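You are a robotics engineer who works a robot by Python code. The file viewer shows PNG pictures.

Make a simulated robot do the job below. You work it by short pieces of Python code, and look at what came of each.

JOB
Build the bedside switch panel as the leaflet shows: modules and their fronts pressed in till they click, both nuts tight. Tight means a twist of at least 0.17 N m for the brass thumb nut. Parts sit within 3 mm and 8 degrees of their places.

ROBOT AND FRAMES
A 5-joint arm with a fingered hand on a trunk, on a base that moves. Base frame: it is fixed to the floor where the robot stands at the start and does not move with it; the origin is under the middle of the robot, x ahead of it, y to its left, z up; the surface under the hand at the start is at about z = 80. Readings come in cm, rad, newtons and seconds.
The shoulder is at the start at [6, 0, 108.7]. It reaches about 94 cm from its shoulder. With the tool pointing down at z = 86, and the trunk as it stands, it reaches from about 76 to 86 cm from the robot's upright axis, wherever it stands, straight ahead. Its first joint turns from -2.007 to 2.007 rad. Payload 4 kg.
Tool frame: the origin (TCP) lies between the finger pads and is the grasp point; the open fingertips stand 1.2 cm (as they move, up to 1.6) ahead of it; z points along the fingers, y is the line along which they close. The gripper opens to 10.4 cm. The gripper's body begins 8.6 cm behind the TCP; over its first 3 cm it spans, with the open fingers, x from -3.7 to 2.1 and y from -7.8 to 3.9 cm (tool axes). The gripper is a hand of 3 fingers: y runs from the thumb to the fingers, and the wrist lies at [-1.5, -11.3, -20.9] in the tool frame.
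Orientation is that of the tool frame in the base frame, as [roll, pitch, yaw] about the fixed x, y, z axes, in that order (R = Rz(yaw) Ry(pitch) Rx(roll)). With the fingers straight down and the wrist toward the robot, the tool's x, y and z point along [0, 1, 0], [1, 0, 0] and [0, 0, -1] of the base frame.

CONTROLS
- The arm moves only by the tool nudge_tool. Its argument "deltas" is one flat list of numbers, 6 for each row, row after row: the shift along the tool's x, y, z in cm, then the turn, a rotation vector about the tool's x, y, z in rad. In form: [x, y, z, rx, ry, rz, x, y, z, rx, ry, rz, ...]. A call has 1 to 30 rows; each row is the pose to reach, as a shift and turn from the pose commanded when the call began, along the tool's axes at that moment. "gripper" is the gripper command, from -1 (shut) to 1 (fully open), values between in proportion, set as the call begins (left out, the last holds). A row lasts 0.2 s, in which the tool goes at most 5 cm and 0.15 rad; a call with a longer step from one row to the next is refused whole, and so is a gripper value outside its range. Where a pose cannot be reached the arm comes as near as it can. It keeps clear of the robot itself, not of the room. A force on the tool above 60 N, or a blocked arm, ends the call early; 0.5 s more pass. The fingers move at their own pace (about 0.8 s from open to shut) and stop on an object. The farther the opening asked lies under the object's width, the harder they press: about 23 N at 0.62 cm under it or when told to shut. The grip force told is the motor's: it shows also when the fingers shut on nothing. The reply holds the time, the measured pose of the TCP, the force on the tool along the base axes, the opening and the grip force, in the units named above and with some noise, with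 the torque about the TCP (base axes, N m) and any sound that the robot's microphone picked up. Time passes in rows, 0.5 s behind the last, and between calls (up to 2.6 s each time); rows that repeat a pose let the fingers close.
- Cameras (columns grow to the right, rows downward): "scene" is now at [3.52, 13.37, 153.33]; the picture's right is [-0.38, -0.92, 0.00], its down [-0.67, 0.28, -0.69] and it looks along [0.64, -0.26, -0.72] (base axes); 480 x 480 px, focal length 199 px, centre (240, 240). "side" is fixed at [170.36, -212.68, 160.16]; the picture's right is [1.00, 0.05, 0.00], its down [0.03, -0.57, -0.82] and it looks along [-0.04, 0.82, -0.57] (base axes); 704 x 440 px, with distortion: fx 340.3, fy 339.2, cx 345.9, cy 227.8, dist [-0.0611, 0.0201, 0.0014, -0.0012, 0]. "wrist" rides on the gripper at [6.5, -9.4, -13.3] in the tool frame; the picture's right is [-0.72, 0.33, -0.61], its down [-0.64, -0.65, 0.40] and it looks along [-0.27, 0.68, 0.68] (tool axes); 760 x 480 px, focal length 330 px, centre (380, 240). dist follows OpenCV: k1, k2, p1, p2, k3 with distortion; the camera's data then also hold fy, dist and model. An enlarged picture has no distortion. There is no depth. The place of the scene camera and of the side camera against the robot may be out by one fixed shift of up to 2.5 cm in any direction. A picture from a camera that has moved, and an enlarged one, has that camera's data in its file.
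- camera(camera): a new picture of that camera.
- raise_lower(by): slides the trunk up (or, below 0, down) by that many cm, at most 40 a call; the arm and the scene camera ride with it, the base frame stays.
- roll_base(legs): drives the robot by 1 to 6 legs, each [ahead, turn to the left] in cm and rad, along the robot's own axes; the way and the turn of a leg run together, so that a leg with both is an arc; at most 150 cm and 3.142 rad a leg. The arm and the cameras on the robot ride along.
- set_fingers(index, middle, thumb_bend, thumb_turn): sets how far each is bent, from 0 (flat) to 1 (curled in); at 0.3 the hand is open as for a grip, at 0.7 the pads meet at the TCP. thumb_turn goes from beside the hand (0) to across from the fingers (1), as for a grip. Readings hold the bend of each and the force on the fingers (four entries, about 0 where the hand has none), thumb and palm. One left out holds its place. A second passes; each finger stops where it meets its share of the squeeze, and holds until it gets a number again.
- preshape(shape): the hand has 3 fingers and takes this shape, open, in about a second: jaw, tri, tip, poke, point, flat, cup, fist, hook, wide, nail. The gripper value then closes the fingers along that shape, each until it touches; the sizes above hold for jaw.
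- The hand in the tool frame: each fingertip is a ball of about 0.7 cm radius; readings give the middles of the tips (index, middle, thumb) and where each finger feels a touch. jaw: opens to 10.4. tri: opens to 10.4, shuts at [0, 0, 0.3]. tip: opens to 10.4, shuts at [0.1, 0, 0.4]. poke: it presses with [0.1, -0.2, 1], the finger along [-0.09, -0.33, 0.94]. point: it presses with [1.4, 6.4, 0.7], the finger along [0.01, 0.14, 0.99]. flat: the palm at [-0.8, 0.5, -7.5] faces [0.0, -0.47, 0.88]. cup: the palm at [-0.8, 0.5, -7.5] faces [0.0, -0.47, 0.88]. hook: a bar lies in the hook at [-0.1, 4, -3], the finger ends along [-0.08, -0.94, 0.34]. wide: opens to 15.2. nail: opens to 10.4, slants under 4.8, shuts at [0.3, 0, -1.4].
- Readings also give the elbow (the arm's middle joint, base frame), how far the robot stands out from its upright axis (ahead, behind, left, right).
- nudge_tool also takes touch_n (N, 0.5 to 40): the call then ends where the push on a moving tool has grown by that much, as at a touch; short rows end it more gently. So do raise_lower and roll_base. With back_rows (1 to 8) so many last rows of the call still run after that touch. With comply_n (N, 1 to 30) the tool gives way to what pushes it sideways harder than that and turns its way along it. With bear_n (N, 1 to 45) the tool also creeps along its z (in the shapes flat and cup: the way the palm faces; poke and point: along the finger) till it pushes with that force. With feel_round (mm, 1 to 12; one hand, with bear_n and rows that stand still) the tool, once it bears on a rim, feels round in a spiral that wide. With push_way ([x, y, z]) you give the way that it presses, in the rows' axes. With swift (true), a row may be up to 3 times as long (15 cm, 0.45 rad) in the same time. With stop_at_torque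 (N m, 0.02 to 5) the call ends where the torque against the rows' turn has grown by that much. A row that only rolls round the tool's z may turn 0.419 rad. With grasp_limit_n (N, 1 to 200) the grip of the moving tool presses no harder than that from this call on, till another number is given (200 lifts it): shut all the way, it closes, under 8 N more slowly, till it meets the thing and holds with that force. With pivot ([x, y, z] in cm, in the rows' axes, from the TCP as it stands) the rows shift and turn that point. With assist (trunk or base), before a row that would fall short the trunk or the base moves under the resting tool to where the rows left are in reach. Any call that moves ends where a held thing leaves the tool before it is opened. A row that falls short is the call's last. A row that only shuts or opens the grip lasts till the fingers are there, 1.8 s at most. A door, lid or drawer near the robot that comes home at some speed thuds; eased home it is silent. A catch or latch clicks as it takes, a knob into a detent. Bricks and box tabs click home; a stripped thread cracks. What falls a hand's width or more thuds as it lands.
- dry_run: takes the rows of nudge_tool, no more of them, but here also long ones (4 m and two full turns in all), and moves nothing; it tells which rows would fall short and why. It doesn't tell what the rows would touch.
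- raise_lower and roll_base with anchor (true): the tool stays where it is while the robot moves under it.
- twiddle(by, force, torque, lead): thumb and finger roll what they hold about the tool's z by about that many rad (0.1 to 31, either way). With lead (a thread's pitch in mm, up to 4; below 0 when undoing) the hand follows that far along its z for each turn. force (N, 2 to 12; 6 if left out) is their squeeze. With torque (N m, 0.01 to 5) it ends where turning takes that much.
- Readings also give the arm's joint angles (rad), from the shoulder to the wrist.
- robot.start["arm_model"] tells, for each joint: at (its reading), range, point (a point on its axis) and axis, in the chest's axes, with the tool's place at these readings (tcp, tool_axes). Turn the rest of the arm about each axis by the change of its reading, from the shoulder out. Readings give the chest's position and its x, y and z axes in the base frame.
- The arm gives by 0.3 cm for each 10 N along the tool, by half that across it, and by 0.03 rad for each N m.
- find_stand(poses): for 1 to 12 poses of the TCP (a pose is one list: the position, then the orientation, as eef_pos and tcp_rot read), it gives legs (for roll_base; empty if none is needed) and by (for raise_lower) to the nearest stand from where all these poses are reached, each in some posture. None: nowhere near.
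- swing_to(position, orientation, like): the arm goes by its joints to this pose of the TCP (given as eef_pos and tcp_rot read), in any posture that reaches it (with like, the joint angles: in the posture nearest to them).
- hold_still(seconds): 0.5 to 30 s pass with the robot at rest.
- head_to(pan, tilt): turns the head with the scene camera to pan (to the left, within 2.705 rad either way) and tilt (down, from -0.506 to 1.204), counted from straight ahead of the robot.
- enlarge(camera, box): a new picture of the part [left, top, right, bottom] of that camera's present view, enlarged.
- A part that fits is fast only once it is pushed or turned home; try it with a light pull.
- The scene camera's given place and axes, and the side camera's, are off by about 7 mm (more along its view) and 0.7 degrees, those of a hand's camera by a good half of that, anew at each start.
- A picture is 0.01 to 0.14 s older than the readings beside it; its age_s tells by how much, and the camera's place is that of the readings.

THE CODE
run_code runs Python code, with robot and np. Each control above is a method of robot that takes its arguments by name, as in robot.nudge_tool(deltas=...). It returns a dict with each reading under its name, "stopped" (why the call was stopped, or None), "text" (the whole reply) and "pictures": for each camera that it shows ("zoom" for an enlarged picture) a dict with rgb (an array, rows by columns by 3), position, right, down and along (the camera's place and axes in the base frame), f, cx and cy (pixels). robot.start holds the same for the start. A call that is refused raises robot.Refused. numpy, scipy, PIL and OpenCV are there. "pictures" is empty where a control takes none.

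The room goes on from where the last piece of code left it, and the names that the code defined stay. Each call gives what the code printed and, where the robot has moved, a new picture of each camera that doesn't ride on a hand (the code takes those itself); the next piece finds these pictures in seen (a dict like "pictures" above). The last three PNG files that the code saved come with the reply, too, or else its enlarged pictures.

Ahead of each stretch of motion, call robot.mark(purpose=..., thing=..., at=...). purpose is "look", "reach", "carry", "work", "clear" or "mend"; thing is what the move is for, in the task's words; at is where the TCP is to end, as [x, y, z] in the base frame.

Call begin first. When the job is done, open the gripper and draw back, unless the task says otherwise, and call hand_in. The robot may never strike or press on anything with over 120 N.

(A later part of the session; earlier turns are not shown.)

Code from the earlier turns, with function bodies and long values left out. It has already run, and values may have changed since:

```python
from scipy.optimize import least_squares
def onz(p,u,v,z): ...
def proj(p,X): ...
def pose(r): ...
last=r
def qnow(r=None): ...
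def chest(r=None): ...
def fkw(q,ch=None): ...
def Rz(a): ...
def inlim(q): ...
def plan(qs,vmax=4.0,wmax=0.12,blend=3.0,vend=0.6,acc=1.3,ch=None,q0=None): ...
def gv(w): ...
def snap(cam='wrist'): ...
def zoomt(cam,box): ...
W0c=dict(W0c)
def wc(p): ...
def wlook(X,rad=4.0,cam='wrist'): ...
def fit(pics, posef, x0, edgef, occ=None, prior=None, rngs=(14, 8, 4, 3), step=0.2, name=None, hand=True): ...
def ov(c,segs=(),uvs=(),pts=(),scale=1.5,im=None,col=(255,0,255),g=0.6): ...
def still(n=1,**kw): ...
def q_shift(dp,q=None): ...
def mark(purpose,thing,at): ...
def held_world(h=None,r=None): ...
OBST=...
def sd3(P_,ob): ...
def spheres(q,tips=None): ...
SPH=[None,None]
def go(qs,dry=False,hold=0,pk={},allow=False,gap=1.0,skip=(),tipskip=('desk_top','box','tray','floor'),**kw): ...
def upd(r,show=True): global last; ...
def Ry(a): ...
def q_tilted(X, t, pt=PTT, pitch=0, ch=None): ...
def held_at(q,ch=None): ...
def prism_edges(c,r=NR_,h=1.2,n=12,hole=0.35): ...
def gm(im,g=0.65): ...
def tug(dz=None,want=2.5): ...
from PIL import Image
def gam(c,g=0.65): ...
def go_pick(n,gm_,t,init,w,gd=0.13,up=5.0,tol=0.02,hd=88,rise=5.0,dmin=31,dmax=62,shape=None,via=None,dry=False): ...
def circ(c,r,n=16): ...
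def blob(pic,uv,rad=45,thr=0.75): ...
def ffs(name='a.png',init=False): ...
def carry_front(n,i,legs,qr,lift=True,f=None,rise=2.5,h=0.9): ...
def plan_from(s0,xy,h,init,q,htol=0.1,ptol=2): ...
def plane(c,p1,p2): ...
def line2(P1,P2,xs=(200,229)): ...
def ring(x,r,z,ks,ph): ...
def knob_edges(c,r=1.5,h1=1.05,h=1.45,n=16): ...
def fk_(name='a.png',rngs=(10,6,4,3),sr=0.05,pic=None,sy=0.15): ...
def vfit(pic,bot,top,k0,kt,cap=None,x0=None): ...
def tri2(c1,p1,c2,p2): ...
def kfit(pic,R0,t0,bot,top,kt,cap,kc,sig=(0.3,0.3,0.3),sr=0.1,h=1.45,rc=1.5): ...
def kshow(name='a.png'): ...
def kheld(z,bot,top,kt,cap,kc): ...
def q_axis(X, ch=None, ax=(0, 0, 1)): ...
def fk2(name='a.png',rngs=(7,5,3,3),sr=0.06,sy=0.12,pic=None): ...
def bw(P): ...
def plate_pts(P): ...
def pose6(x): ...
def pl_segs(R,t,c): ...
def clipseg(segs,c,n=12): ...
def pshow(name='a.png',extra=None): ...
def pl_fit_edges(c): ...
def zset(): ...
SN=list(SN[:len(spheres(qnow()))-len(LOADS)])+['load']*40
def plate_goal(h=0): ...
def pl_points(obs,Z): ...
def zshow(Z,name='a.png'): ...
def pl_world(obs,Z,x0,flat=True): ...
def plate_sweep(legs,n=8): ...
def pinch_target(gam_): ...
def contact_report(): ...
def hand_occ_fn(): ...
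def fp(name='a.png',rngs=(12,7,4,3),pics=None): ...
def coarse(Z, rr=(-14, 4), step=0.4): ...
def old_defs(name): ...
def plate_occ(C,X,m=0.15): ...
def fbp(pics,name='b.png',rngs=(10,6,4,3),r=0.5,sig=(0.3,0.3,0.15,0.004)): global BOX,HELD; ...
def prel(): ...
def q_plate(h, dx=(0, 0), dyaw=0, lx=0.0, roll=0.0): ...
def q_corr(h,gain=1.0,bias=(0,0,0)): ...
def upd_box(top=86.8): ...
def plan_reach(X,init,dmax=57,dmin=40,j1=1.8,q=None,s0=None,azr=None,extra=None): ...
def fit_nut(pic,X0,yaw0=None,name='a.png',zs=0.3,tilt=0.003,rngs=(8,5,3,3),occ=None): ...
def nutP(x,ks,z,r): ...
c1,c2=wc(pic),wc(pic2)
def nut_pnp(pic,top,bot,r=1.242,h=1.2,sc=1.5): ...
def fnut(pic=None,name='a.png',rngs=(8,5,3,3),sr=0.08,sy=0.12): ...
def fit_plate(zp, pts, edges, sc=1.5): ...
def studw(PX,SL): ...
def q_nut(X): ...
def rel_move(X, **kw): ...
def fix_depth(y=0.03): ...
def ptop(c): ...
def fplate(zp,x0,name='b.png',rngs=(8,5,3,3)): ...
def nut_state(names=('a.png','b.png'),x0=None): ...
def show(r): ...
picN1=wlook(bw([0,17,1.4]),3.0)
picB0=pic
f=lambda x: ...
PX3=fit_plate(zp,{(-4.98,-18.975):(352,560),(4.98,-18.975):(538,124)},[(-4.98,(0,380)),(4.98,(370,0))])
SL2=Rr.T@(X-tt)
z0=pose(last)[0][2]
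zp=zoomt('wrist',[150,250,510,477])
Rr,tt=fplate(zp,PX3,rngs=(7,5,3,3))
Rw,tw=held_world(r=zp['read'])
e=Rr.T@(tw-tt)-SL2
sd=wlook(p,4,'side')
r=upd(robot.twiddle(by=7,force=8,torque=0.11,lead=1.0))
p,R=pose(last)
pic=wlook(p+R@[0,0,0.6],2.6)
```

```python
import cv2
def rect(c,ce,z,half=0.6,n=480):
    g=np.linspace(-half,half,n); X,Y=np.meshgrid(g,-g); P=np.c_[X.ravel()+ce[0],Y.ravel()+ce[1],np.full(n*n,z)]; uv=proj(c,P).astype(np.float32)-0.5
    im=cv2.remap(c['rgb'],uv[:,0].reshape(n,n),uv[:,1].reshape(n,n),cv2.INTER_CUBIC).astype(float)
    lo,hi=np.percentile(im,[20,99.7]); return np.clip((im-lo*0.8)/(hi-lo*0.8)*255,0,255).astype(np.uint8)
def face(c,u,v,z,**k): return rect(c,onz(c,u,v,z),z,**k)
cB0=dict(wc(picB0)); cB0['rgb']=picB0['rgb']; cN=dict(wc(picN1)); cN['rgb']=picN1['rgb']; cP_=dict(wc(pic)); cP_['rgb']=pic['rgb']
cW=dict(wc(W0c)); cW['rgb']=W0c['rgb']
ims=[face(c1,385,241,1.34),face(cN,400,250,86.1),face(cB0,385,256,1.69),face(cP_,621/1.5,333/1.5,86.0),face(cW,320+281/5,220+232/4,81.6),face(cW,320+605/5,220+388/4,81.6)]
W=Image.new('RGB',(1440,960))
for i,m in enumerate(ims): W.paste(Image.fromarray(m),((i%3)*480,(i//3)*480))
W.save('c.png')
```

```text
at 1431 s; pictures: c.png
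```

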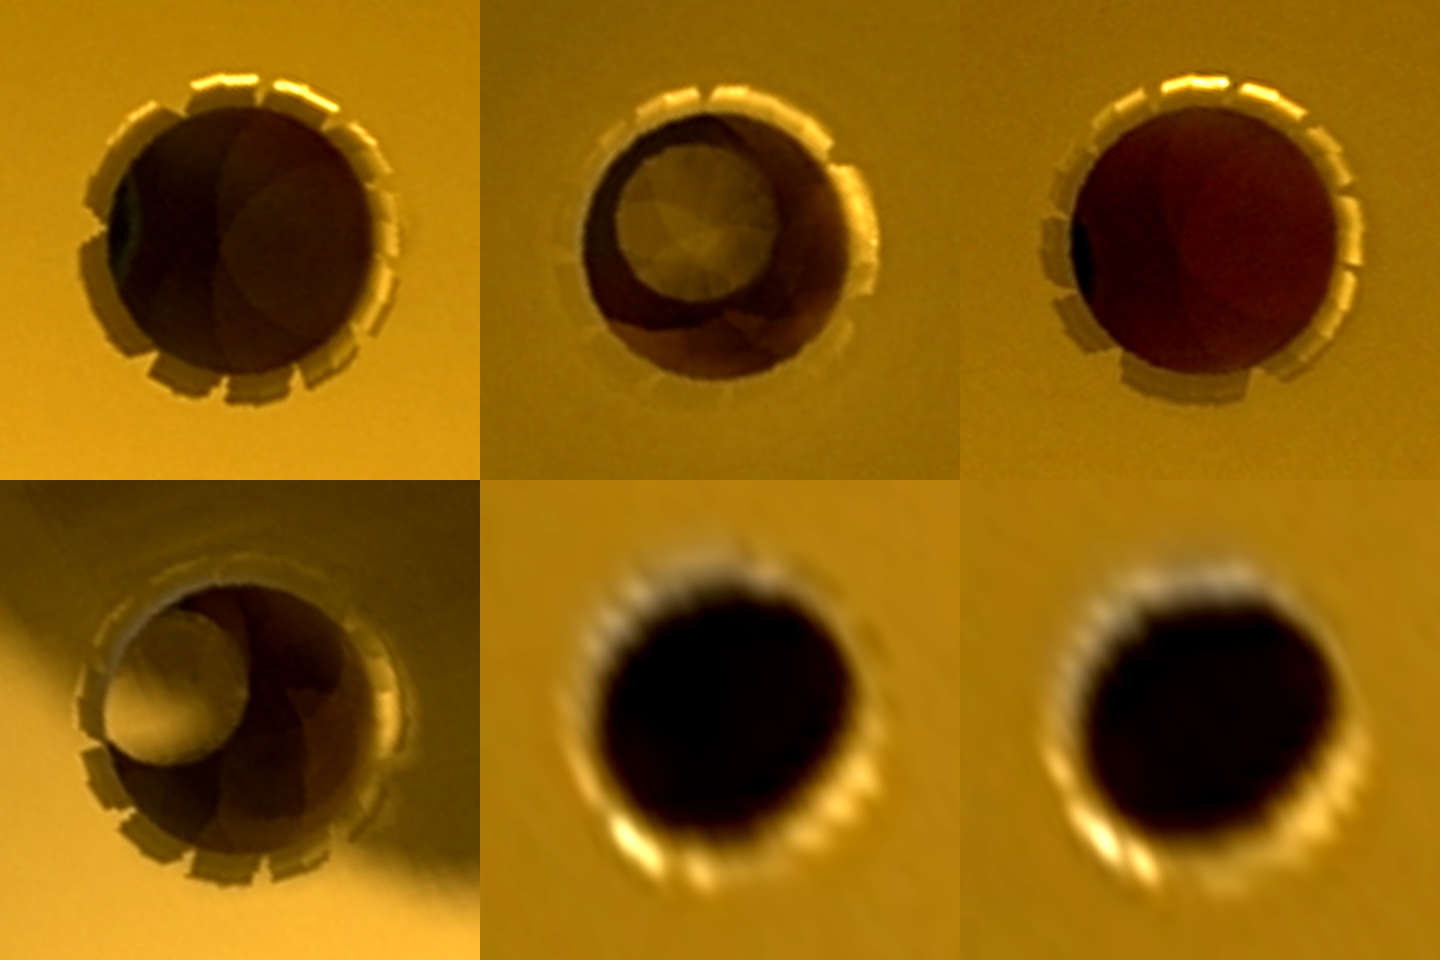

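```python
HELD=None; LOADS=np.zeros((0,4)); SPH[1]=None
BOX=np.array([52.47,7.5,np.radians(-4.68),83.98]); upd_box(84.8)
OBST['fronts']=([tuple((Rz(BOX[2])@[sx*2.4,sy*13.7,0])[:2]+BOX[:2]) for sx,sy in((1,1),(-1,1),(-1,-1),(1,-1))],80,86.6)
NB=bw([0.1,-17,0.82]); PN=np.array([0.02,-0.03,0.35]); print(NB,SN)
def gaps_of(q,keys=('box','fronts','desk_top')):
    pc,Rc=chest(); B=spheres(q,tips=np.array([[0,2.5,0.4],[-0.8,-0.3,-5],[0,-2.5,0.3]])); P_=B[:,:3]@Rc.T+pc
    return {k:[(SN[i],round(float(d[i]),1)) for i in np.argsort(d)[:4]] for k in keys for d in [sd3(P_,OBST[k])-B[:,3]]}
for t in (60,65,70,74):
    q=q_tilted(NB+[0,0,0.9],np.radians(t),pt=PN); p,R=fkw(q); print(t,q.round(2),inlim(q),'alpha %.0f'%np.degrees(np.arctan2(R[1,1],R[0,1])),gaps_of(q))
for t in (-52,-56,-60):
    q=q_tilted(np.array([50,-33,81.1]),np.radians(t),pt=PN); p,R=fkw(q); print(t,q.round(2),inlim(q),'alpha %.0f'%np.degrees(np.arctan2(R[1,1],R[0,1])),gaps_of(q,('box','desk_top')))
q=q_tilted(np.array([50,-33,80.9]),0,pt=PN); print(q,inlim(q))
zc=wlook(pose(last)[0]+pose(last)[1]@[3,-6,-9],9,'side'); Image.fromarray(gm(zc['rgb'])).resize((1408,880),Image.LANCZOS).save('a.png')
```

```text
[51.183 -9.451 84.8  ] ['up1', 'up2', 'elbow', 'f1', 'f2', 'f3', 'wrist', 'flange', 'palm0', 'palm1', 'palmR', 'palmL', 'thumbbase', 'cam', 'bracket', 'knI', 'knM', 'thumbIP', 'index', 'middle', 'thumb', 'load', 'load', 'load', 'load', 'load', 'load', 'load', 'load', 'load', 'load', 'load', 'load', 'load', 'load', 'load', 'load', 'load', 'load', 'load', 'load', 'load', 'load', 'load', 'load', 'load', 'load', 'load', 'load', 'load', 'load', 'load', 'load', 'load', 'load', 'load', 'load', 'load', 'load', 'load', 'load']
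60 [ 1.52  0.77  2.19 -0.98  1.24] True alpha -59 {'box': [('index', 0.1), ('thumb', 0.1), ('thumbIP', 1.6), ('middle', 2.1)], 'fronts': [('thumb', 0.5), ('thumbIP', 2.2), ('index', 4.5), ('thumbbase', 5.0)], 'desk_top': [('index', 4.9), ('thumb', 4.9), ('knM', 5.4), ('thumbIP', 6.4)]}
65 [ 1.52  0.81  2.19 -1.09  1.3 ] True alpha -61 {'box': [('index', 0.1), ('thumb', 0.1), ('thumbIP', 1.3), ('middle', 1.6)], 'fronts': [('thumb', 0.5), ('thumbIP', 2.1), ('index', 4.6), ('thumbbase', 5.0)], 'desk_top': [('index', 4.9), ('thumb', 4.9), ('knM', 4.9), ('palm0', 5.7)]}
70 [ 1.52  0.86  2.19 -1.2   1.36] True alpha -62 {'box': [('index', 0.1), ('thumb', 0.1), ('thumbIP', 1.0), ('middle', 1.2)], 'fronts': [('thumb', 0.5), ('thumbIP', 2.2), ('index', 4.6), ('thumbbase', 5.0)], 'desk_top': [('knM', 4.5), ('palm0', 4.6), ('index', 4.9), ('thumb', 4.9)]}
74 [ 1.52  0.91  2.17 -1.29  1.4 ] True alpha -62 {'box': [('index', 0.1), ('thumb', 0.1), ('thumbIP', 0.7), ('middle', 0.8)], 'fronts': [('thumb', 0.4), ('thumbIP', 2.2), ('index', 4.6), ('thumbbase', 5.0)], 'desk_top': [('palm0', 3.7), ('knM', 4.1), ('flange', 4.5), ('palmR', 4.6)]}
-52 [ 1.78  0.86  1.89 -0.66 -1.13] True alpha 21 {'box': [('palm0', 12.1), ('cam', 12.1), ('flange', 12.7), ('palmL', 12.7)], 'desk_top': [('index', 0.3), ('thumb', 0.3), ('cam', 1.6), ('knI', 1.9)]}
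-56 [ 1.78  0.87  1.91 -0.75 -1.19] True alpha 22 {'box': [('palm0', 11.6), ('flange', 12.2), ('palmL', 12.5), ('cam', 12.5)], 'desk_top': [('index', 0.3), ('thumb', 0.3), ('cam', 0.6), ('knI', 1.6)]}
-60 [ 1.77  0.9   1.92 -0.84 -1.24] True alpha 24 {'box': [('palm0', 11.2), ('flange', 11.9), ('palm1', 12.1), ('palmL', 12.2)], 'desk_top': [('cam', -0.5), ('index', 0.3), ('thumb', 0.3), ('knI', 1.3)]}
[1.845 0.837 1.62  0.04  0.   ] True
at 1431 s; pictures: a.png
```

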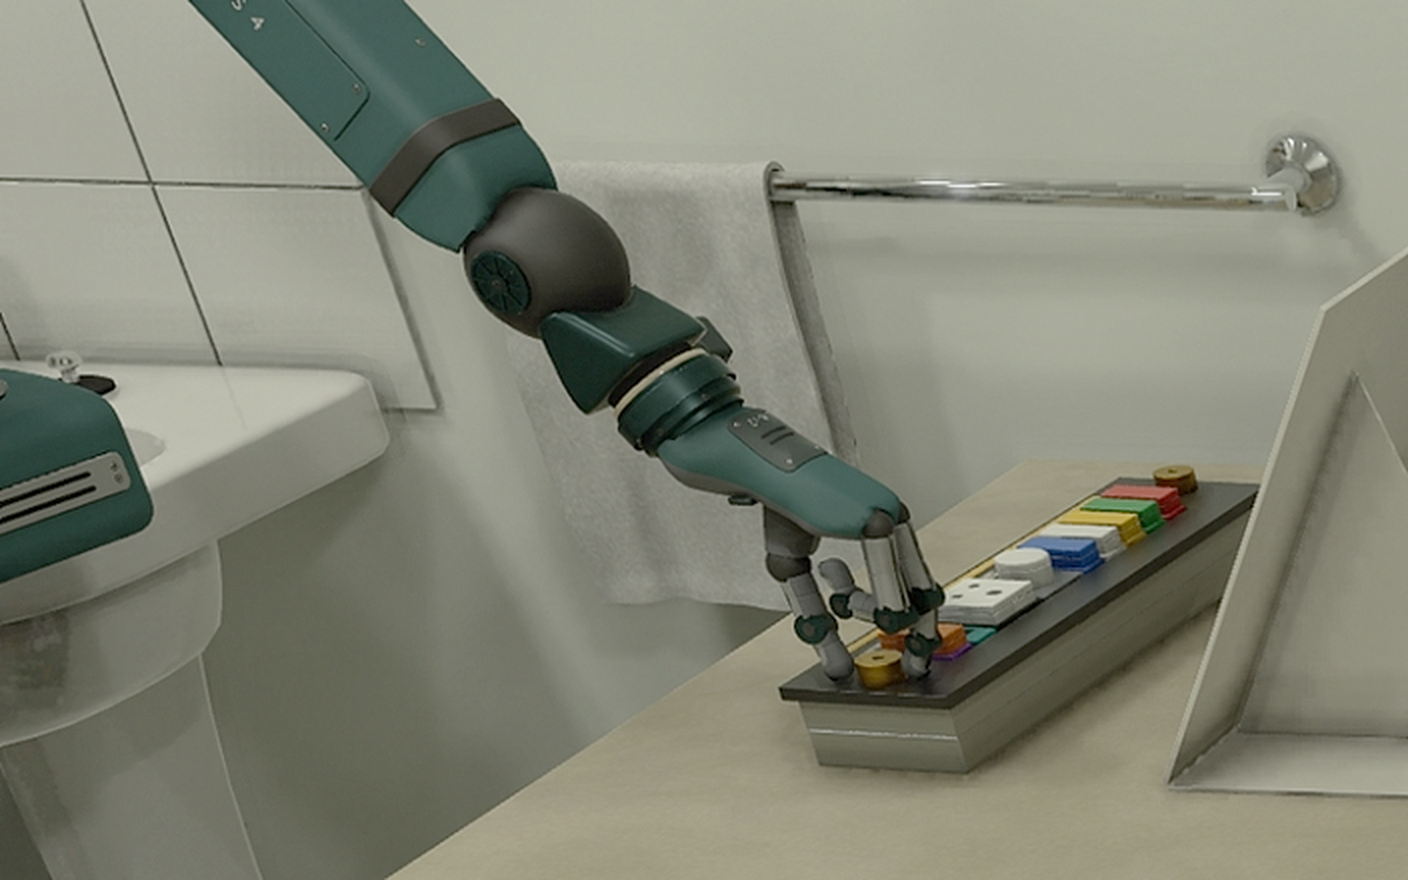

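```python
for t in (76,80,84):
    q=q_tilted(NB+[0,0,0.9],np.radians(t),pt=PN); p,R=fkw(q); print(t,q.round(2),inlim(q),gaps_of(q))
for xy in ((43,-18),(42,-12),(44,-22)):
  for t in (-62,-68):
    q=q_tilted(np.array([*xy,81.0]),np.radians(t),pt=PN); p,R=fkw(q); print(xy,t,q.round(2),inlim(q),'alpha %.0f'%np.degrees(np.arctan2(R[1,1],R[0,1])),'cam',(p+R@[6.5,-9.4,-13.3]).round(1),gaps_of(q,('box','desk_top')))
```

```text
76 [ 1.51  0.93  2.17 -1.33  1.42] True {'box': [('index', 0.1), ('thumb', 0.1), ('thumbIP', 0.6), ('middle', 0.6)], 'fronts': [('thumb', 0.4), ('thumbIP', 2.2), ('index', 4.6), ('thumbbase', 5.0)], 'desk_top': [('palm0', 3.2), ('flange', 3.9), ('knM', 3.9), ('palmR', 4.3)]}
80 [ 1.51  0.97  2.15 -1.41  1.47] True {'box': [('index', 0.1), ('thumb', 0.1), ('middle', 0.3), ('thumbIP', 0.4)], 'fronts': [('thumb', 0.4), ('thumbIP', 2.2), ('index', 4.6), ('thumbbase', 5.1)], 'desk_top': [('palm0', 2.3), ('flange', 2.7), ('palm1', 3.5), ('knM', 3.6)]}
84 [ 1.51  1.02  2.13 -1.49  1.51] True {'box': [('middle', -0.1), ('index', 0.1), ('thumb', 0.1), ('thumbIP', 0.1)], 'fronts': [('thumb', 0.4), ('thumbIP', 2.2), ('index', 4.6), ('thumbbase', 5.1)], 'desk_top': [('palm0', 1.4), ('flange', 1.5), ('palm1', 2.8), ('palmR', 3.0)]}
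(43, -18) -62 [ 1.57  0.82  2.33 -1.19 -1.26] True alpha 36 cam [ 26.5 -11.3  81.7] {'box': [('knM', 1.4), ('knI', 1.7), ('index', 4.5), ('middle', 5.7)], 'desk_top': [('index', 0.2), ('thumb', 0.2), ('knI', 1.0), ('thumbIP', 1.6)]}
(43, -18) -68 [ 1.57  0.88  2.32 -1.33 -1.33] True alpha 38 cam [ 26.4 -11.8  80.1] {'box': [('knM', 1.5), ('knI', 1.9), ('index', 4.4), ('middle', 5.9)], 'desk_top': [('index', 0.2), ('thumb', 0.2), ('knI', 0.5), ('thumbIP', 1.3)]}
(42, -12) -62 [ 1.46  0.81  2.4  -1.25 -1.26] True alpha 43 cam [24.9 -7.2 81.7] {'box': [('index', 1.2), ('knM', 2.7), ('knI', 3.7), ('thumb', 5.3)], 'desk_top': [('index', 0.2), ('thumb', 0.2), ('knI', 1.0), ('thumbIP', 1.6)]}
(42, -12) -68 [ 1.45  0.88  2.39 -1.4  -1.33] True alpha 44 cam [24.8 -7.7 80.1] {'box': [('index', 1.2), ('knM', 3.1), ('knI', 4.0), ('thumb', 5.3)], 'desk_top': [('index', 0.2), ('thumb', 0.2), ('knI', 0.5), ('thumbIP', 1.3)]}
(44, -22) -62 [ 1.64  0.83  2.26 -1.13 -1.26] True alpha 32 cam [ 28.  -14.2  81.7] {'box': [('knI', 3.5), ('knM', 4.6), ('palmL', 5.6), ('palmR', 5.9)], 'desk_top': [('index', 0.2), ('thumb', 0.2), ('knI', 1.0), ('cam', 1.3)]}
(44, -22) -68 [ 1.63  0.89  2.26 -1.27 -1.33] True alpha 34 cam [ 27.8 -14.7  80.1] {'box': [('knI', 3.5), ('knM', 4.3), ('palmL', 5.9), ('palmR', 5.9)], 'desk_top': [('index', 0.2), ('thumb', 0.2), ('knI', 0.5), ('cam', 1.2)]}
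at 1431 s; pictures: none, as the robot has not moved
```

```python
mark('mend','second brass thumb nut',NB+[0,0,0.9])
TG=np.radians(74)
q1=q_tilted(NB+[0,0,2.4],np.radians(3),pt=PN); qm=q_tilted(NB+[0,0,3.0],np.radians(38),pt=PN); q2=q_tilted(NB+[0,0,2.5],TG,pt=PN)
path=plan([q1,qm,q2],vmax=3,wmax=0.12,blend=1.0,vend=0.5,acc=0.6); print(len(path)); 
print([min(v[0][1] for v in gaps_of(q).values()) for q in path])
r=go([q1,qm,q2],pk=dict(vmax=3,wmax=0.12,blend=1.0,vend=0.5,acc=0.6),gripper=gv(3.3),gap=0.5,tipskip=('box','fronts','desk_top'))
pic=wlook(NB+[0,0,1.3],3.0); Image.fromarray(gm(pic['rgb'])).resize((1140,720),Image.LANCZOS).save('a.png'); print(r['fingertips'])
zc=wlook(NB,5,'side'); Image.fromarray(gm(zc['rgb'])).save('b.png')
```

```text
18
[0.4, 1.1, 1.4, 1.6, 1.7, 1.6, 1.4, 1.3, 1.2, 1.1, 1.0, 0.9, 0.8, 0.7, 0.7, 0.6, 0.6, 0.6]
t1435 p[50.95, -9.48, 87.18] F[0.2, 0.0, -0.2] w3.57 g0
[[0.04, 2.45, 0.4], [-0.86, -0.37, -4.58], [0.06, -2.37, 0.31]]
at 1435 s; pictures: scene, side, a.png, b.png
```

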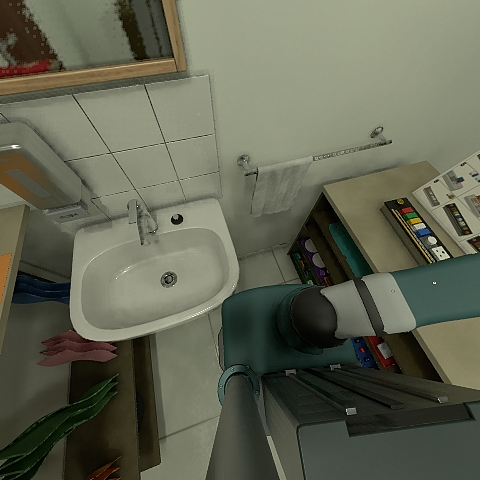

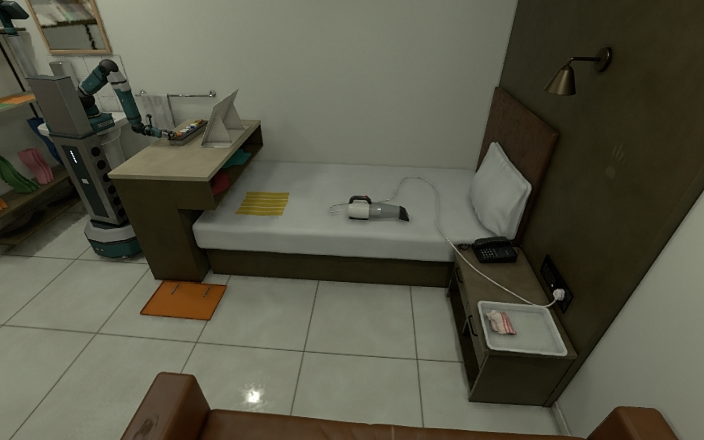

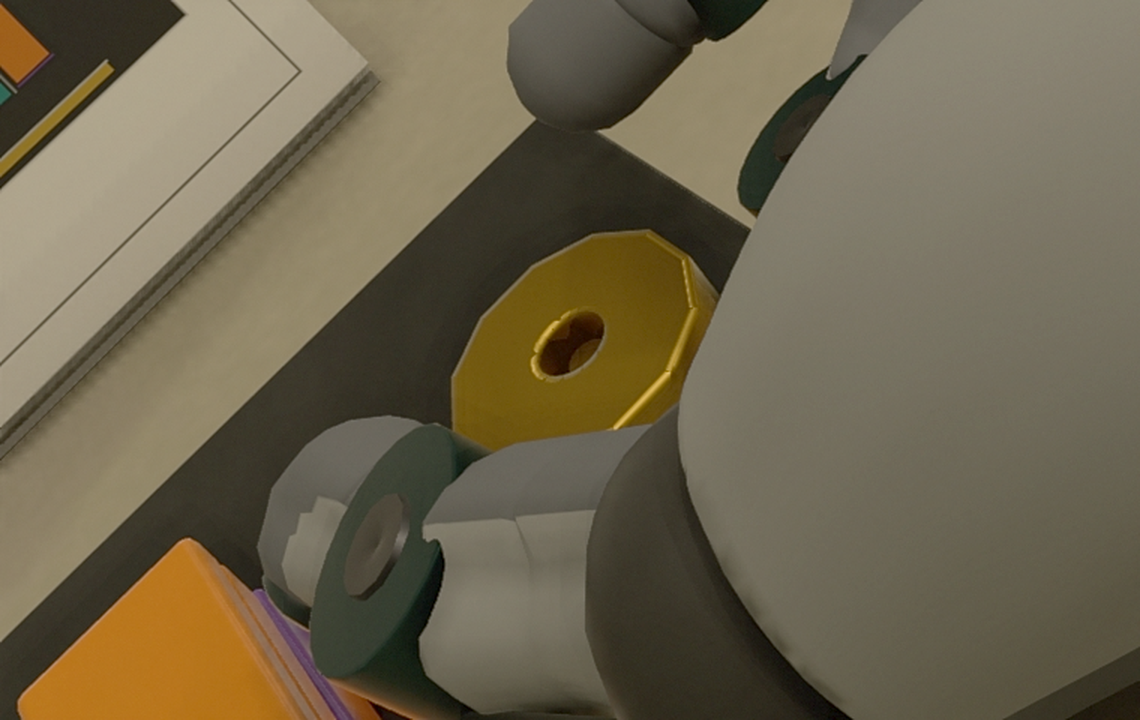

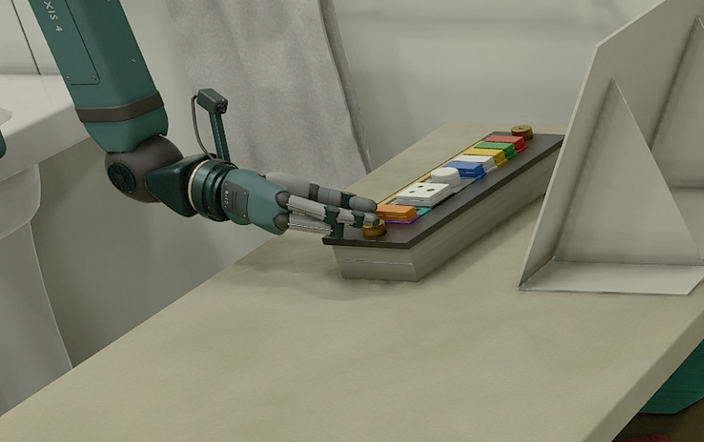

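```python
c=wc(pic); Vt=np.array([(452,376),(481,320),(534,266),(594,233),(650,229),(688,255),(697,307),(668,374),(613,430)],float)/1.5
P=np.array([onz(c,u,v,86.0) for u,v in Vt]); a0=np.arctan2(P[0,1]-NB[1],P[0,0]-NB[0])
f=lambda x:np.r_[(proj(c,nutP(x,range(9),1.2,1.235))-Vt).ravel(),(x[2]-84.8)/0.1]
s=least_squares(f,np.r_[NB,a0]); print(s.x.round(3),np.abs(s.fun).mean(),NB); NB2=s.x[:3].copy()
p,R=pose(last); pin=p+R@PN; d=NB2+[0,0,0.86]-pin; print(d)
assert np.linalg.norm(d[:2])<0.5
r=go([q_shift(d*[1,1,0.35]),q_shift(d)],pk=dict(vmax=0.5,vend=0.08,acc=0.15,blend=0.3),gap=0.1,tipskip=('box','fronts','desk_top'),touch_n=2.0); print(r['fingertips'])
pic=wlook(NB+[0,0,0.9],2.6); Image.fromarray(gm(pic['rgb'])).resize((1140,720),Image.LANCZOS).save('a.png'); p,R=pose(last); print(p+R@PN-NB2)
```

```text
[51.001 -9.384 84.948  0.709] 0.6075973847671051 [51.183 -9.451 84.8  ]
[-0.237 -0.09  -1.294]
t1437 p[50.87, -9.59, 85.74] F[-0.1, 0.1, 0.7] w3.57 g0
[[0.04, 2.45, 0.4], [-0.86, -0.37, -4.58], [0.06, -2.37, 0.31]]
[ 0.157 -0.02   0.715]
at 1437 s; pictures: scene, side, a.png
```

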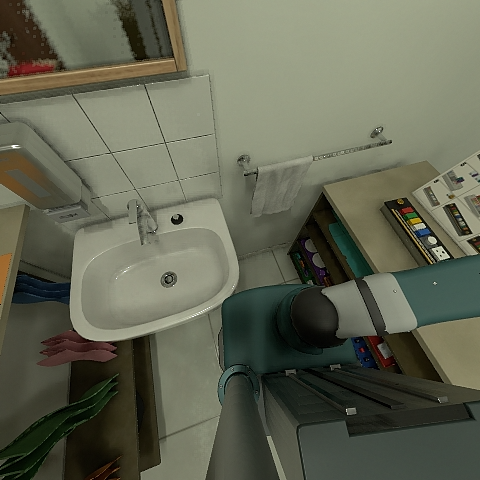

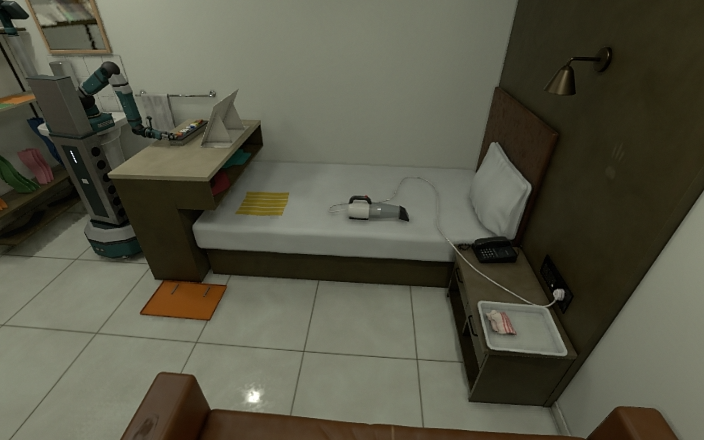

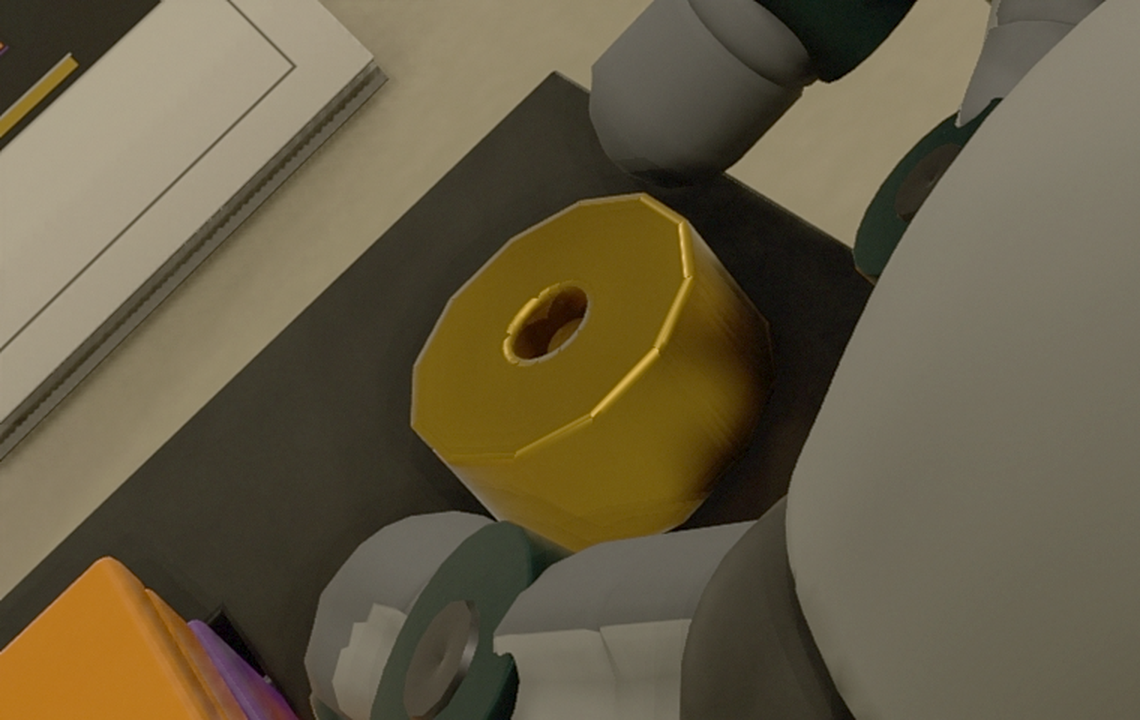

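```python
c=wc(pic); Vt=np.array([(412,366),(450,299),(510,240),(582,201),(645,193),(688,222),(693,277),(660,351),(594,418),(516,457),(446,463),(411,426)],float)/1.5
f=lambda x:np.r_[(proj(c,nutP(x,range(12),1.2,1.235))-Vt).ravel(),(x[2]-84.85)/0.1]
s=least_squares(f,np.r_[NB2,0.709]); print(s.x.round(3),np.abs(s.fun).mean()); p,R=pose(pic['read']); e=p+R@PN-s.x[:3]; 
yh=R[:,1]; zh=np.cross([0,0,1],yh); print('along',e@yh,'across',e@zh,'height',e[2])
assert abs(e@zh)<0.3 and 0.55<e[2]<1.0
HELD=dict(n='nutB',R=R.T@Rz(s.x[3]),t=R.T@(s.x[:3]-p))
r=still(3,gripper=-1,grasp_limit_n=7); print(r['fingertips'],r['finger forces']); assert 1.5<r['width']<2.5
r=go([q_shift([0,0,1.3]),q_shift([0,-0.5,3.5])],pk=dict(vmax=1.0,vend=0.4,acc=0.2,blend=0.5),gap=0.05,tipskip=('box','fronts','desk_top'),touch_n=4); print(r['fingertips'],r['finger forces'])
fnut(rngs=(14,8,5,3,3));
```

```text
[51.086 -9.395 84.767  0.716] 0.6458516315737506
along 0.04566279339119661 across 0.05969663450831622 height 0.8960439199297667
t1438 p[50.86, -9.64, 85.78] F[0.09, -0.95, 0.04] w2.06 g7 touch: [[0.04, 1.16, 0.53], None, [0.02, -1.21, 0.36]]
[[0.02, 1.71, 0.41], [-0.92, -0.26, -5.49], [0.06, -1.81, 0.24]] [7.6, 0.1, 0.1, 0.0, 5.6, 0.0]
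t1441 p[50.73, -10.08, 89.39] F[-0.8, -0.4, -0.4] w1.94 g7 touch: [[0.03, 1.12, 0.5], None, [0.12, -1.28, 0.43]]
[[-0.02, 1.67, 0.37], [-0.91, -0.31, -5.82], [0.06, -1.81, 0.24]] [6.6, 0.0, 0.0, 0.0, 6.4, 0.0]
held origin [-0.851 -0.181  0.619] centre [-0.074 -0.183  0.428] axis [ 0.971 -0.002 -0.239] change [ 0.01 -0.11  0.11] [ 0.1  2.2 -1.5] 114 0.97 [0.013 0.021 0.029 0.003 0.003 0.022]
at 1441 s; pictures: scene, side, a.png
```

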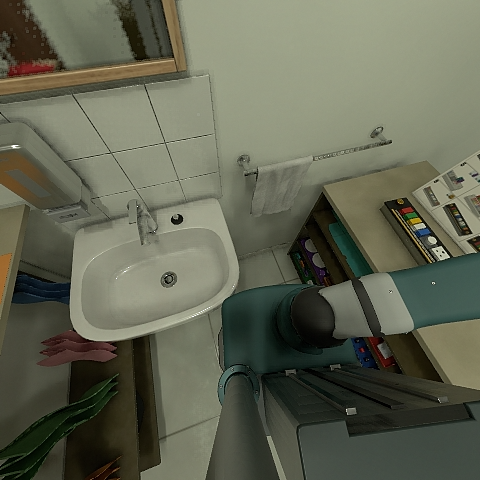

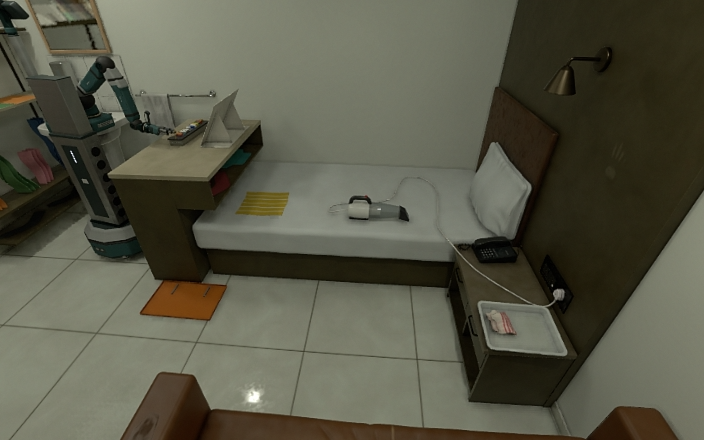

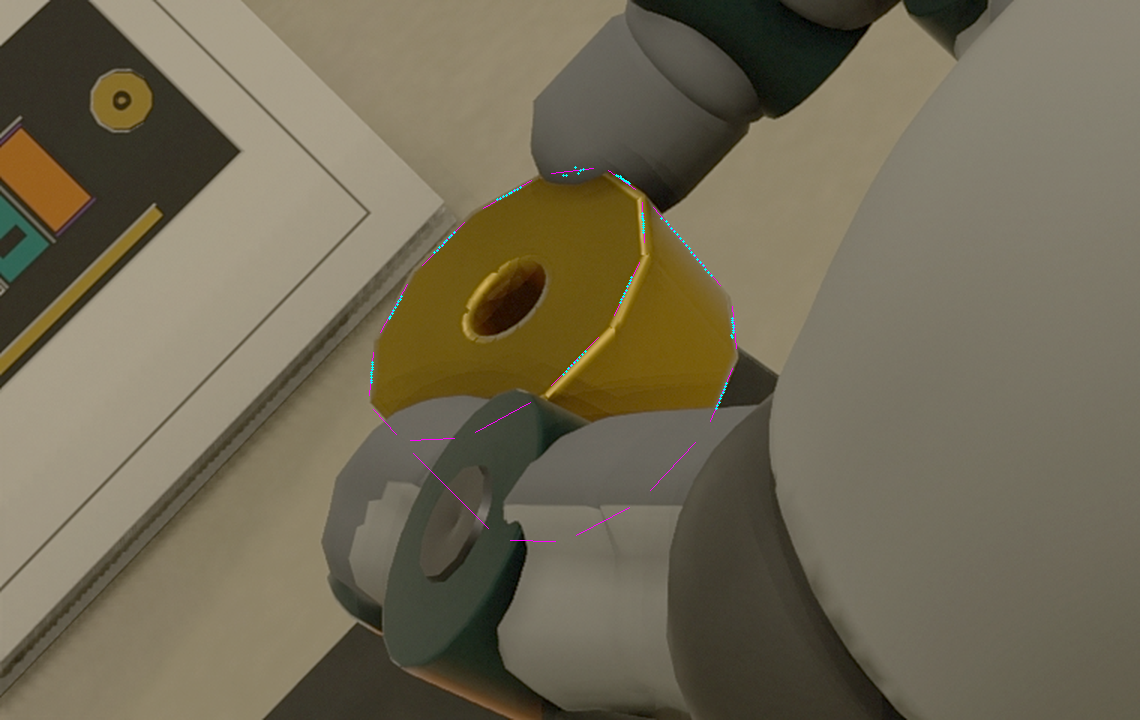

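```python
TR=np.radians(-65); XR=np.array([42.5,-20.])
a_=np.arange(12)*np.pi/6; NV=np.vstack([np.c_[1.23*np.cos(a_),1.23*np.sin(a_),np.full(12,z)] for z in(0,1.2)])
def nut_low(q): Rw,tw=held_at(q,chest()); return (NV@Rw.T+tw)[:,2].min()
mark('mend','second brass thumb nut',[*XR,81.2])
qm=q_tilted(np.array([46.5,-17,89.]),0,pt=PN); qe=q_tilted(np.r_[XR,83.5],TR,pt=PN); qf=q_tilted(np.r_[XR,81.0],TR,pt=PN)
Rw,tw=held_at(qf,chest()); print('axis',Rw[:,2].round(2),np.degrees(np.arccos(Rw[2,2])),'low',nut_low(qf),gaps_of(qf))
pk=dict(vmax=3,wmax=0.12,blend=3.0,vend=0.5,acc=0.6)
path=plan([qm,qe],**pk); print(len(path),[min(v[0][1] for v in gaps_of(q).values()) for q in path])
r=go([qm,qe],pk=pk,gap=0.8,tipskip=()); print(r['fingertips'],r['finger forces'])
fnut(rngs=(10,6,4,3)); Rw,tw=held_world(); print(np.degrees(np.arccos(Rw[2,2])),nut_low(qnow()))
zc=wlook(tw,5,'side'); Image.fromarray(gm(zc['rgb'])).save('b.png')
```

```text
axis [-0.36  0.52 -0.78] 141.17244027003778 low 79.98569295429316 {'box': [('knI', 2.8), ('knM', 3.1), ('palmR', 6.6), ('index', 6.6)], 'fronts': [('knI', 8.9), ('knM', 9.3), ('palmR', 11.7), ('palmL', 11.7)], 'desk_top': [('index', 0.2), ('thumb', 0.2), ('knI', 0.7), ('thumbIP', 1.4)]}
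29 [2.4, 2.5, 2.7, 3.0, 3.3, 3.2, 3.1, 3.1, 3.1, 3.3, 3.5, 3.9, 4.3, 4.8, 5.3, 5.8, 6.2, 6.1, 5.8, 5.4, 4.9, 4.1, 3.3, 2.7, 2.3, 2.4, 2.6, 2.7, 2.7]
t1444 p[46.08, -17.27, 88.21] F[0.1, 0.3, -0.6] w0.32 g0 stopped: stopped in row 18: the held thing left the tool; the commanded pose is now the measured one
Traceback (most recent call last):
  File "code481", line 9, in <module>
    r=go([qm,qe],pk=pk,gap=0.8,tipskip=()); print(r['fingertips'],r['finger forces'])
  File "code75", line 11, in go
    if r['stopped'] and not allow and 'touch_n' not in kw: raise RuntimeError('move stopped: '+r['stopped'])
                                                           ^^^^^^^^^^^^^^^^^^^^^^^^^^^^^^^^^^^^^^^^^^^^^^^^^
RuntimeError: move stopped: stopped in row 18: the held thing left the tool; the commanded pose is now the measured one
at 1445 s; pictures: scene, side
```

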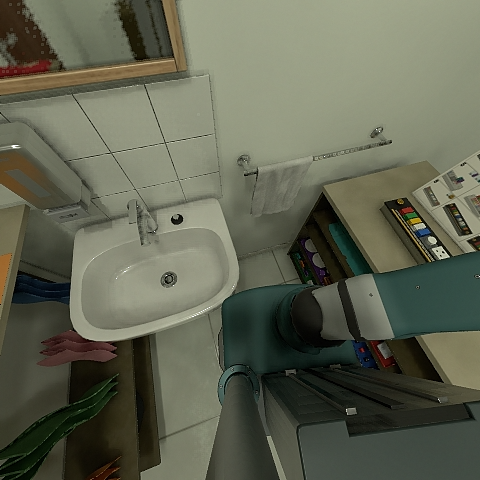

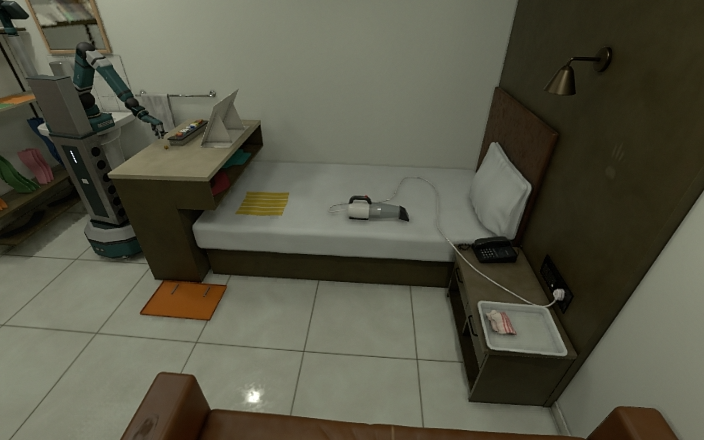

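```python
HELD=None; print(last['text'])
w1=snap(); Image.fromarray(gm(w1['rgb'])).save('a.png')
zc=wlook(np.array([46,-17,82.]),12,'side'); Image.fromarray(gm(zc['rgb'])).save('b.png')
```

```text
clock: 1444.5
eef_pos: [46.08, -17.27, 88.21]
tcp_rot: [3.011, 0.135, 1.424]
contact_force: [0.1, 0.3, -0.6]
moment: [0.01, -0.03, 0.03]
width: 0.32
grasp_force: 0.1
shape: tip
bend: [0.67, 0.93, 0.68, 1.0]
finger forces: [0.1, 0.0, 0.0, 0.0, 0.0, 0.1]
fingertips: [[0.09, 0.9, 0.39], [-0.9, -0.35, -4.67], [0.03, -1.12, 0.23]]
joint angles: [1.616, 0.475, 0.0, 2.11, 0.0, -0.229, -0.192]
elbow: [10.94, -8.07, 135.46]
joints allow a turn about the tool's z of: [0.0, 0.0]
trunk travel left (down, up): [-58.5, 40.5]
robot x, y, heading: [-8.37, -8.34, 1.331]
stands out: [28.6, 28.6, 32.6, 58.6]
chest position: [-8.4, -8.61, 107.23]
chest axes: [[0.2344, 0.9721, 0.0001], [-0.9721, 0.2344, 0.0001], [0.0, -0.0001, 1.0]]
head pan, tilt: [-0.098, 1.101]
stops so far: 2
stopped in row 18: the held thing left the tool; the commanded pose is now the measured one
at 1445 s; pictures: a.png, b.png
```

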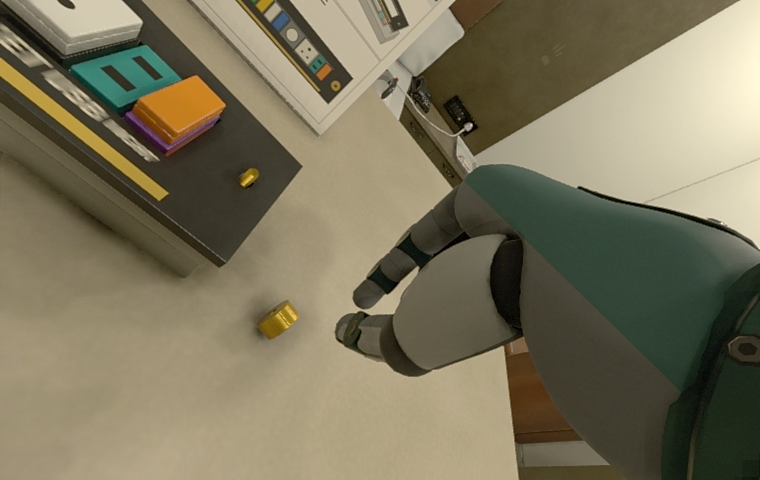

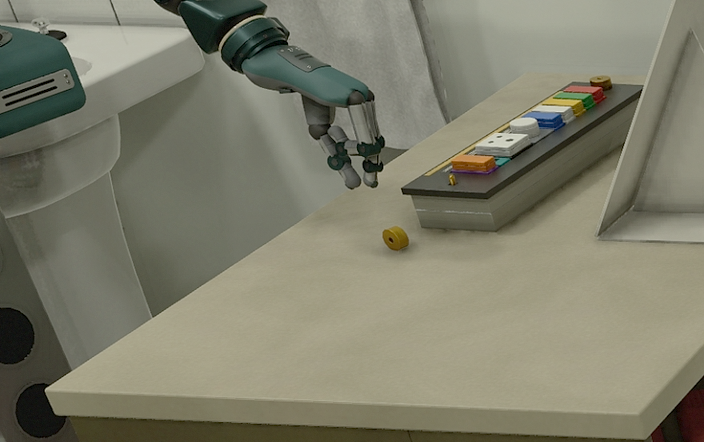

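```python
c=wc(w1); X0=onz(c,279,319,81.2); print(X0)
pic=wlook(X0,2.5); Image.fromarray(gm(pic['rgb'])).resize((1140,720),Image.LANCZOS).save('b.png')
cam=wc(pic); best=None
def posef(x):
    R=Rz(x[3])@Ry(np.pi/2)@Rz(x[4]); return R,x[:3]-R@[0,0,0.6]
for yaw in np.radians(np.arange(30,100,10)):
  for ph in np.radians([15]):
    try: x,info=fit([(pic,cam)],posef,np.r_[X0,yaw,ph],prism_edges,hand=True,prior=lambda x:np.repeat([(x[2]-81.15)/0.1/3,(x[4]-np.radians(15))/0.03/3],9),rngs=(16,10,6,3,3),step=0.06)
    except Exception as e: continue
    sc=info['inl']*info['n']
    if best is None or sc>best[0]: best=(sc,x,info)
_,x,info=best; R,t=posef(x); cc=dict(cam); cc['rgb']=pic['rgb']
ov(cc,[(R@a+t,R@b+t) for a,b in prism_edges(R.T@(cam['position']-t))],uvs=info['M'][0][2]).save('a.png'); print(x[:3].round(2),np.degrees(x[3:]).round(1),info['n'],info['inl']); NE=x.copy()
```

```text
[ 47.096 -16.306  81.2  ]
[ 47.09 -16.31  81.11] [69.4 13.8] 167 0.88
at 1445 s; pictures: b.png, a.png
```

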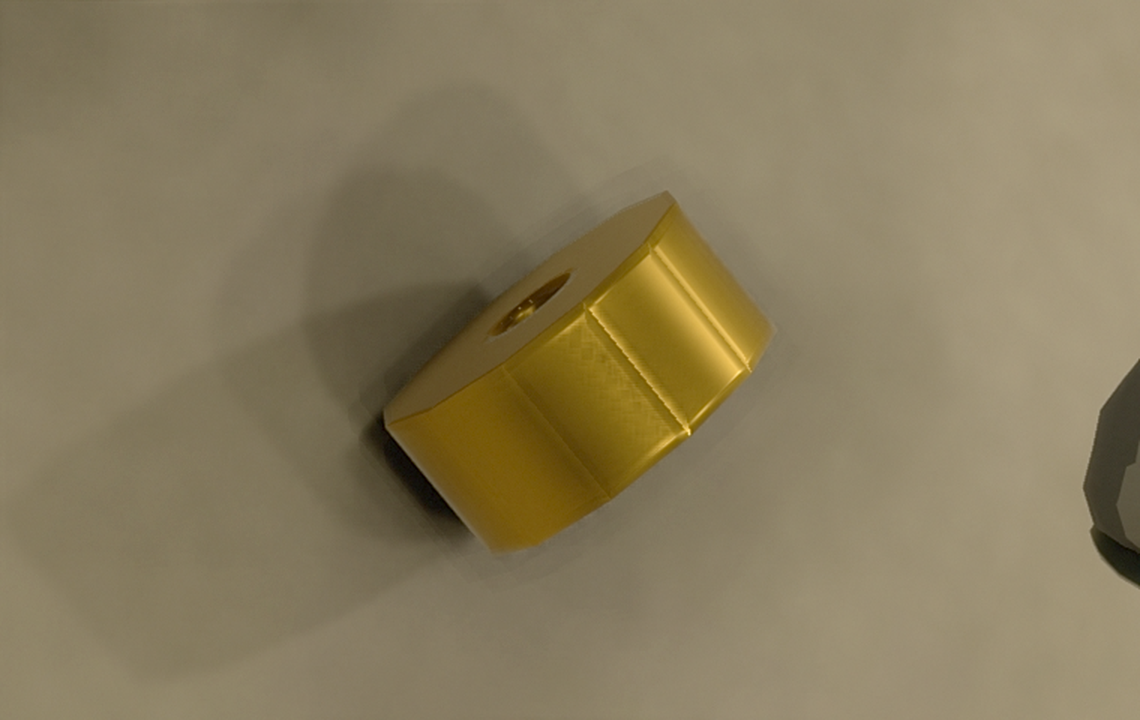

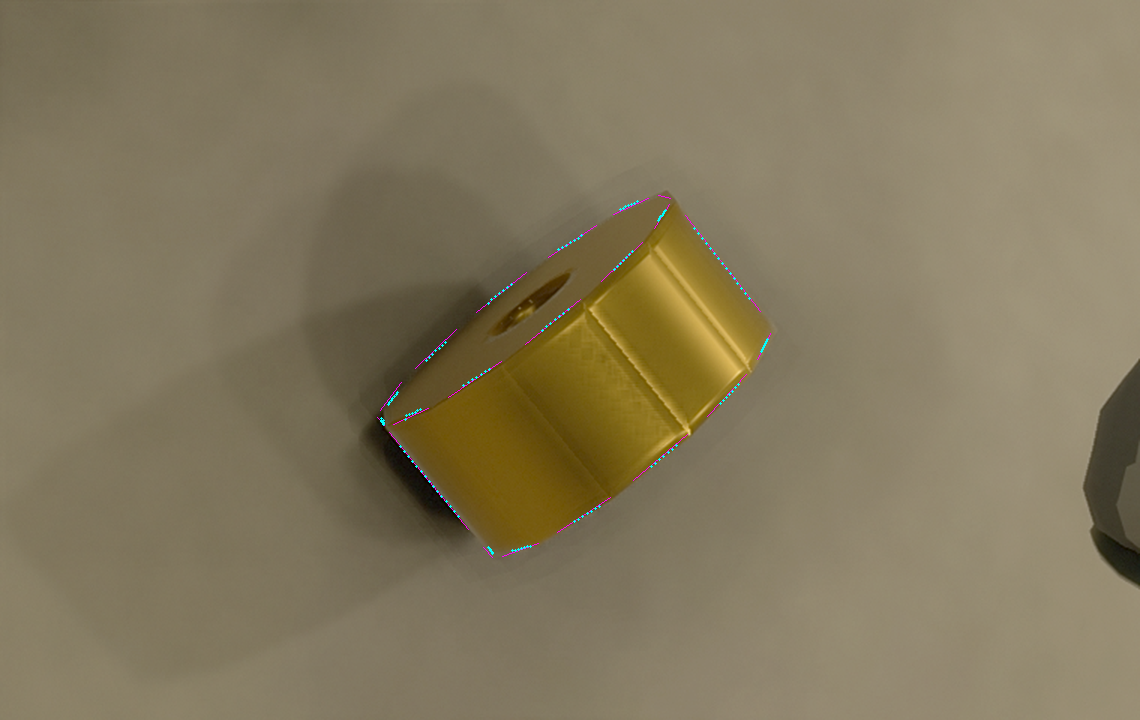

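```python
u=np.array([np.cos(NE[3]),np.sin(NE[3]),0]); O=np.r_[NE[:2],NE[2]-1.2]; TT=np.radians(6); PC=np.array([0.05,-0.05,0.33])
mark('mend','second brass thumb nut',O+u*0.1+[0,0,3.0])
Q=[q_tilted(O+u*a+[0,0,h],TT,pt=PC) for a,h in((-2.3,4.2),(-2.1,1.9))]
p,R=fkw(Q[1]); print(np.degrees(np.arctan2(R[1,1],R[0,1])),gaps_of(Q[1]))
r=go(Q,pk=dict(vmax=1.6,vend=0.15,acc=0.4,blend=0.8),gripper=-1,gap=0.5,tipskip=(),touch_n=3); print(r['fingertips'])
pic=wlook(O+[0,0,1.3],3.0); Image.fromarray(gm(pic['rgb'])).save('a.png')
assert not r['stopped']
Q=[q_tilted(O+u*a+[0,0,h],TT,pt=PC) for a,h in((-1.4,1.9),(-0.76,2.3),(0.15,2.65),(0.6,4.0),(0.9,6.0))]
print(gaps_of(Q[2]),gaps_of(Q[3]))
r=go(Q,pk=dict(vmax=0.45,vend=0.4,acc=0.12,blend=0.3),gap=0.4,tipskip=(),touch_n=3); print(r['fingertips'])
pic=wlook(O+u*1.8+[0,0,0.6],3.0); Image.fromarray(gm(pic['rgb'])).resize((1140,720),Image.LANCZOS).save('b.png')
```

```text
-26.3956377754125 {'box': [('thumbIP', 5.3), ('thumb', 5.3), ('thumbbase', 6.3), ('knI', 6.6)], 'fronts': [('cam', 10.6), ('thumb', 11.5), ('thumbIP', 11.5), ('thumbbase', 11.5)], 'desk_top': [('index', 0.9), ('thumb', 1.0), ('thumbIP', 4.4), ('knM', 5.3)]}
t1448 p[46.14, -18.5, 82.31] F[0.4, -0.3, 0.9] w0.00 g7
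[[0.3, 0.41, 0.37], [-0.91, -0.22, -5.89], [-0.02, -0.63, 0.29]]
{'box': [('thumb', 3.2), ('thumbIP', 3.5), ('knI', 4.7), ('index', 4.8)], 'fronts': [('thumb', 9.3), ('thumbIP', 9.4), ('knI', 9.7), ('thumbbase', 9.8)], 'desk_top': [('index', 1.7), ('thumb', 1.8), ('thumbIP', 5.2), ('knM', 6.1)]} {'box': [('thumb', 2.8), ('thumbIP', 3.8), ('index', 4.4), ('knI', 5.1)], 'fronts': [('thumb', 8.9), ('thumbIP', 9.1), ('knI', 9.4), ('thumbbase', 9.9)], 'desk_top': [('index', 3.0), ('thumb', 3.1), ('thumbIP', 6.5), ('knM', 7.4)]}
t1451 p[47.36, -15.45, 86.18] F[-0.4, -0.4, -0.1] w0.00 g7
[[0.09, 0.54, 0.44], [-0.86, -0.41, -5.1], [-0.11, -0.48, 0.29]]
at 1451 s; pictures: scene, side, a.png, b.png
```

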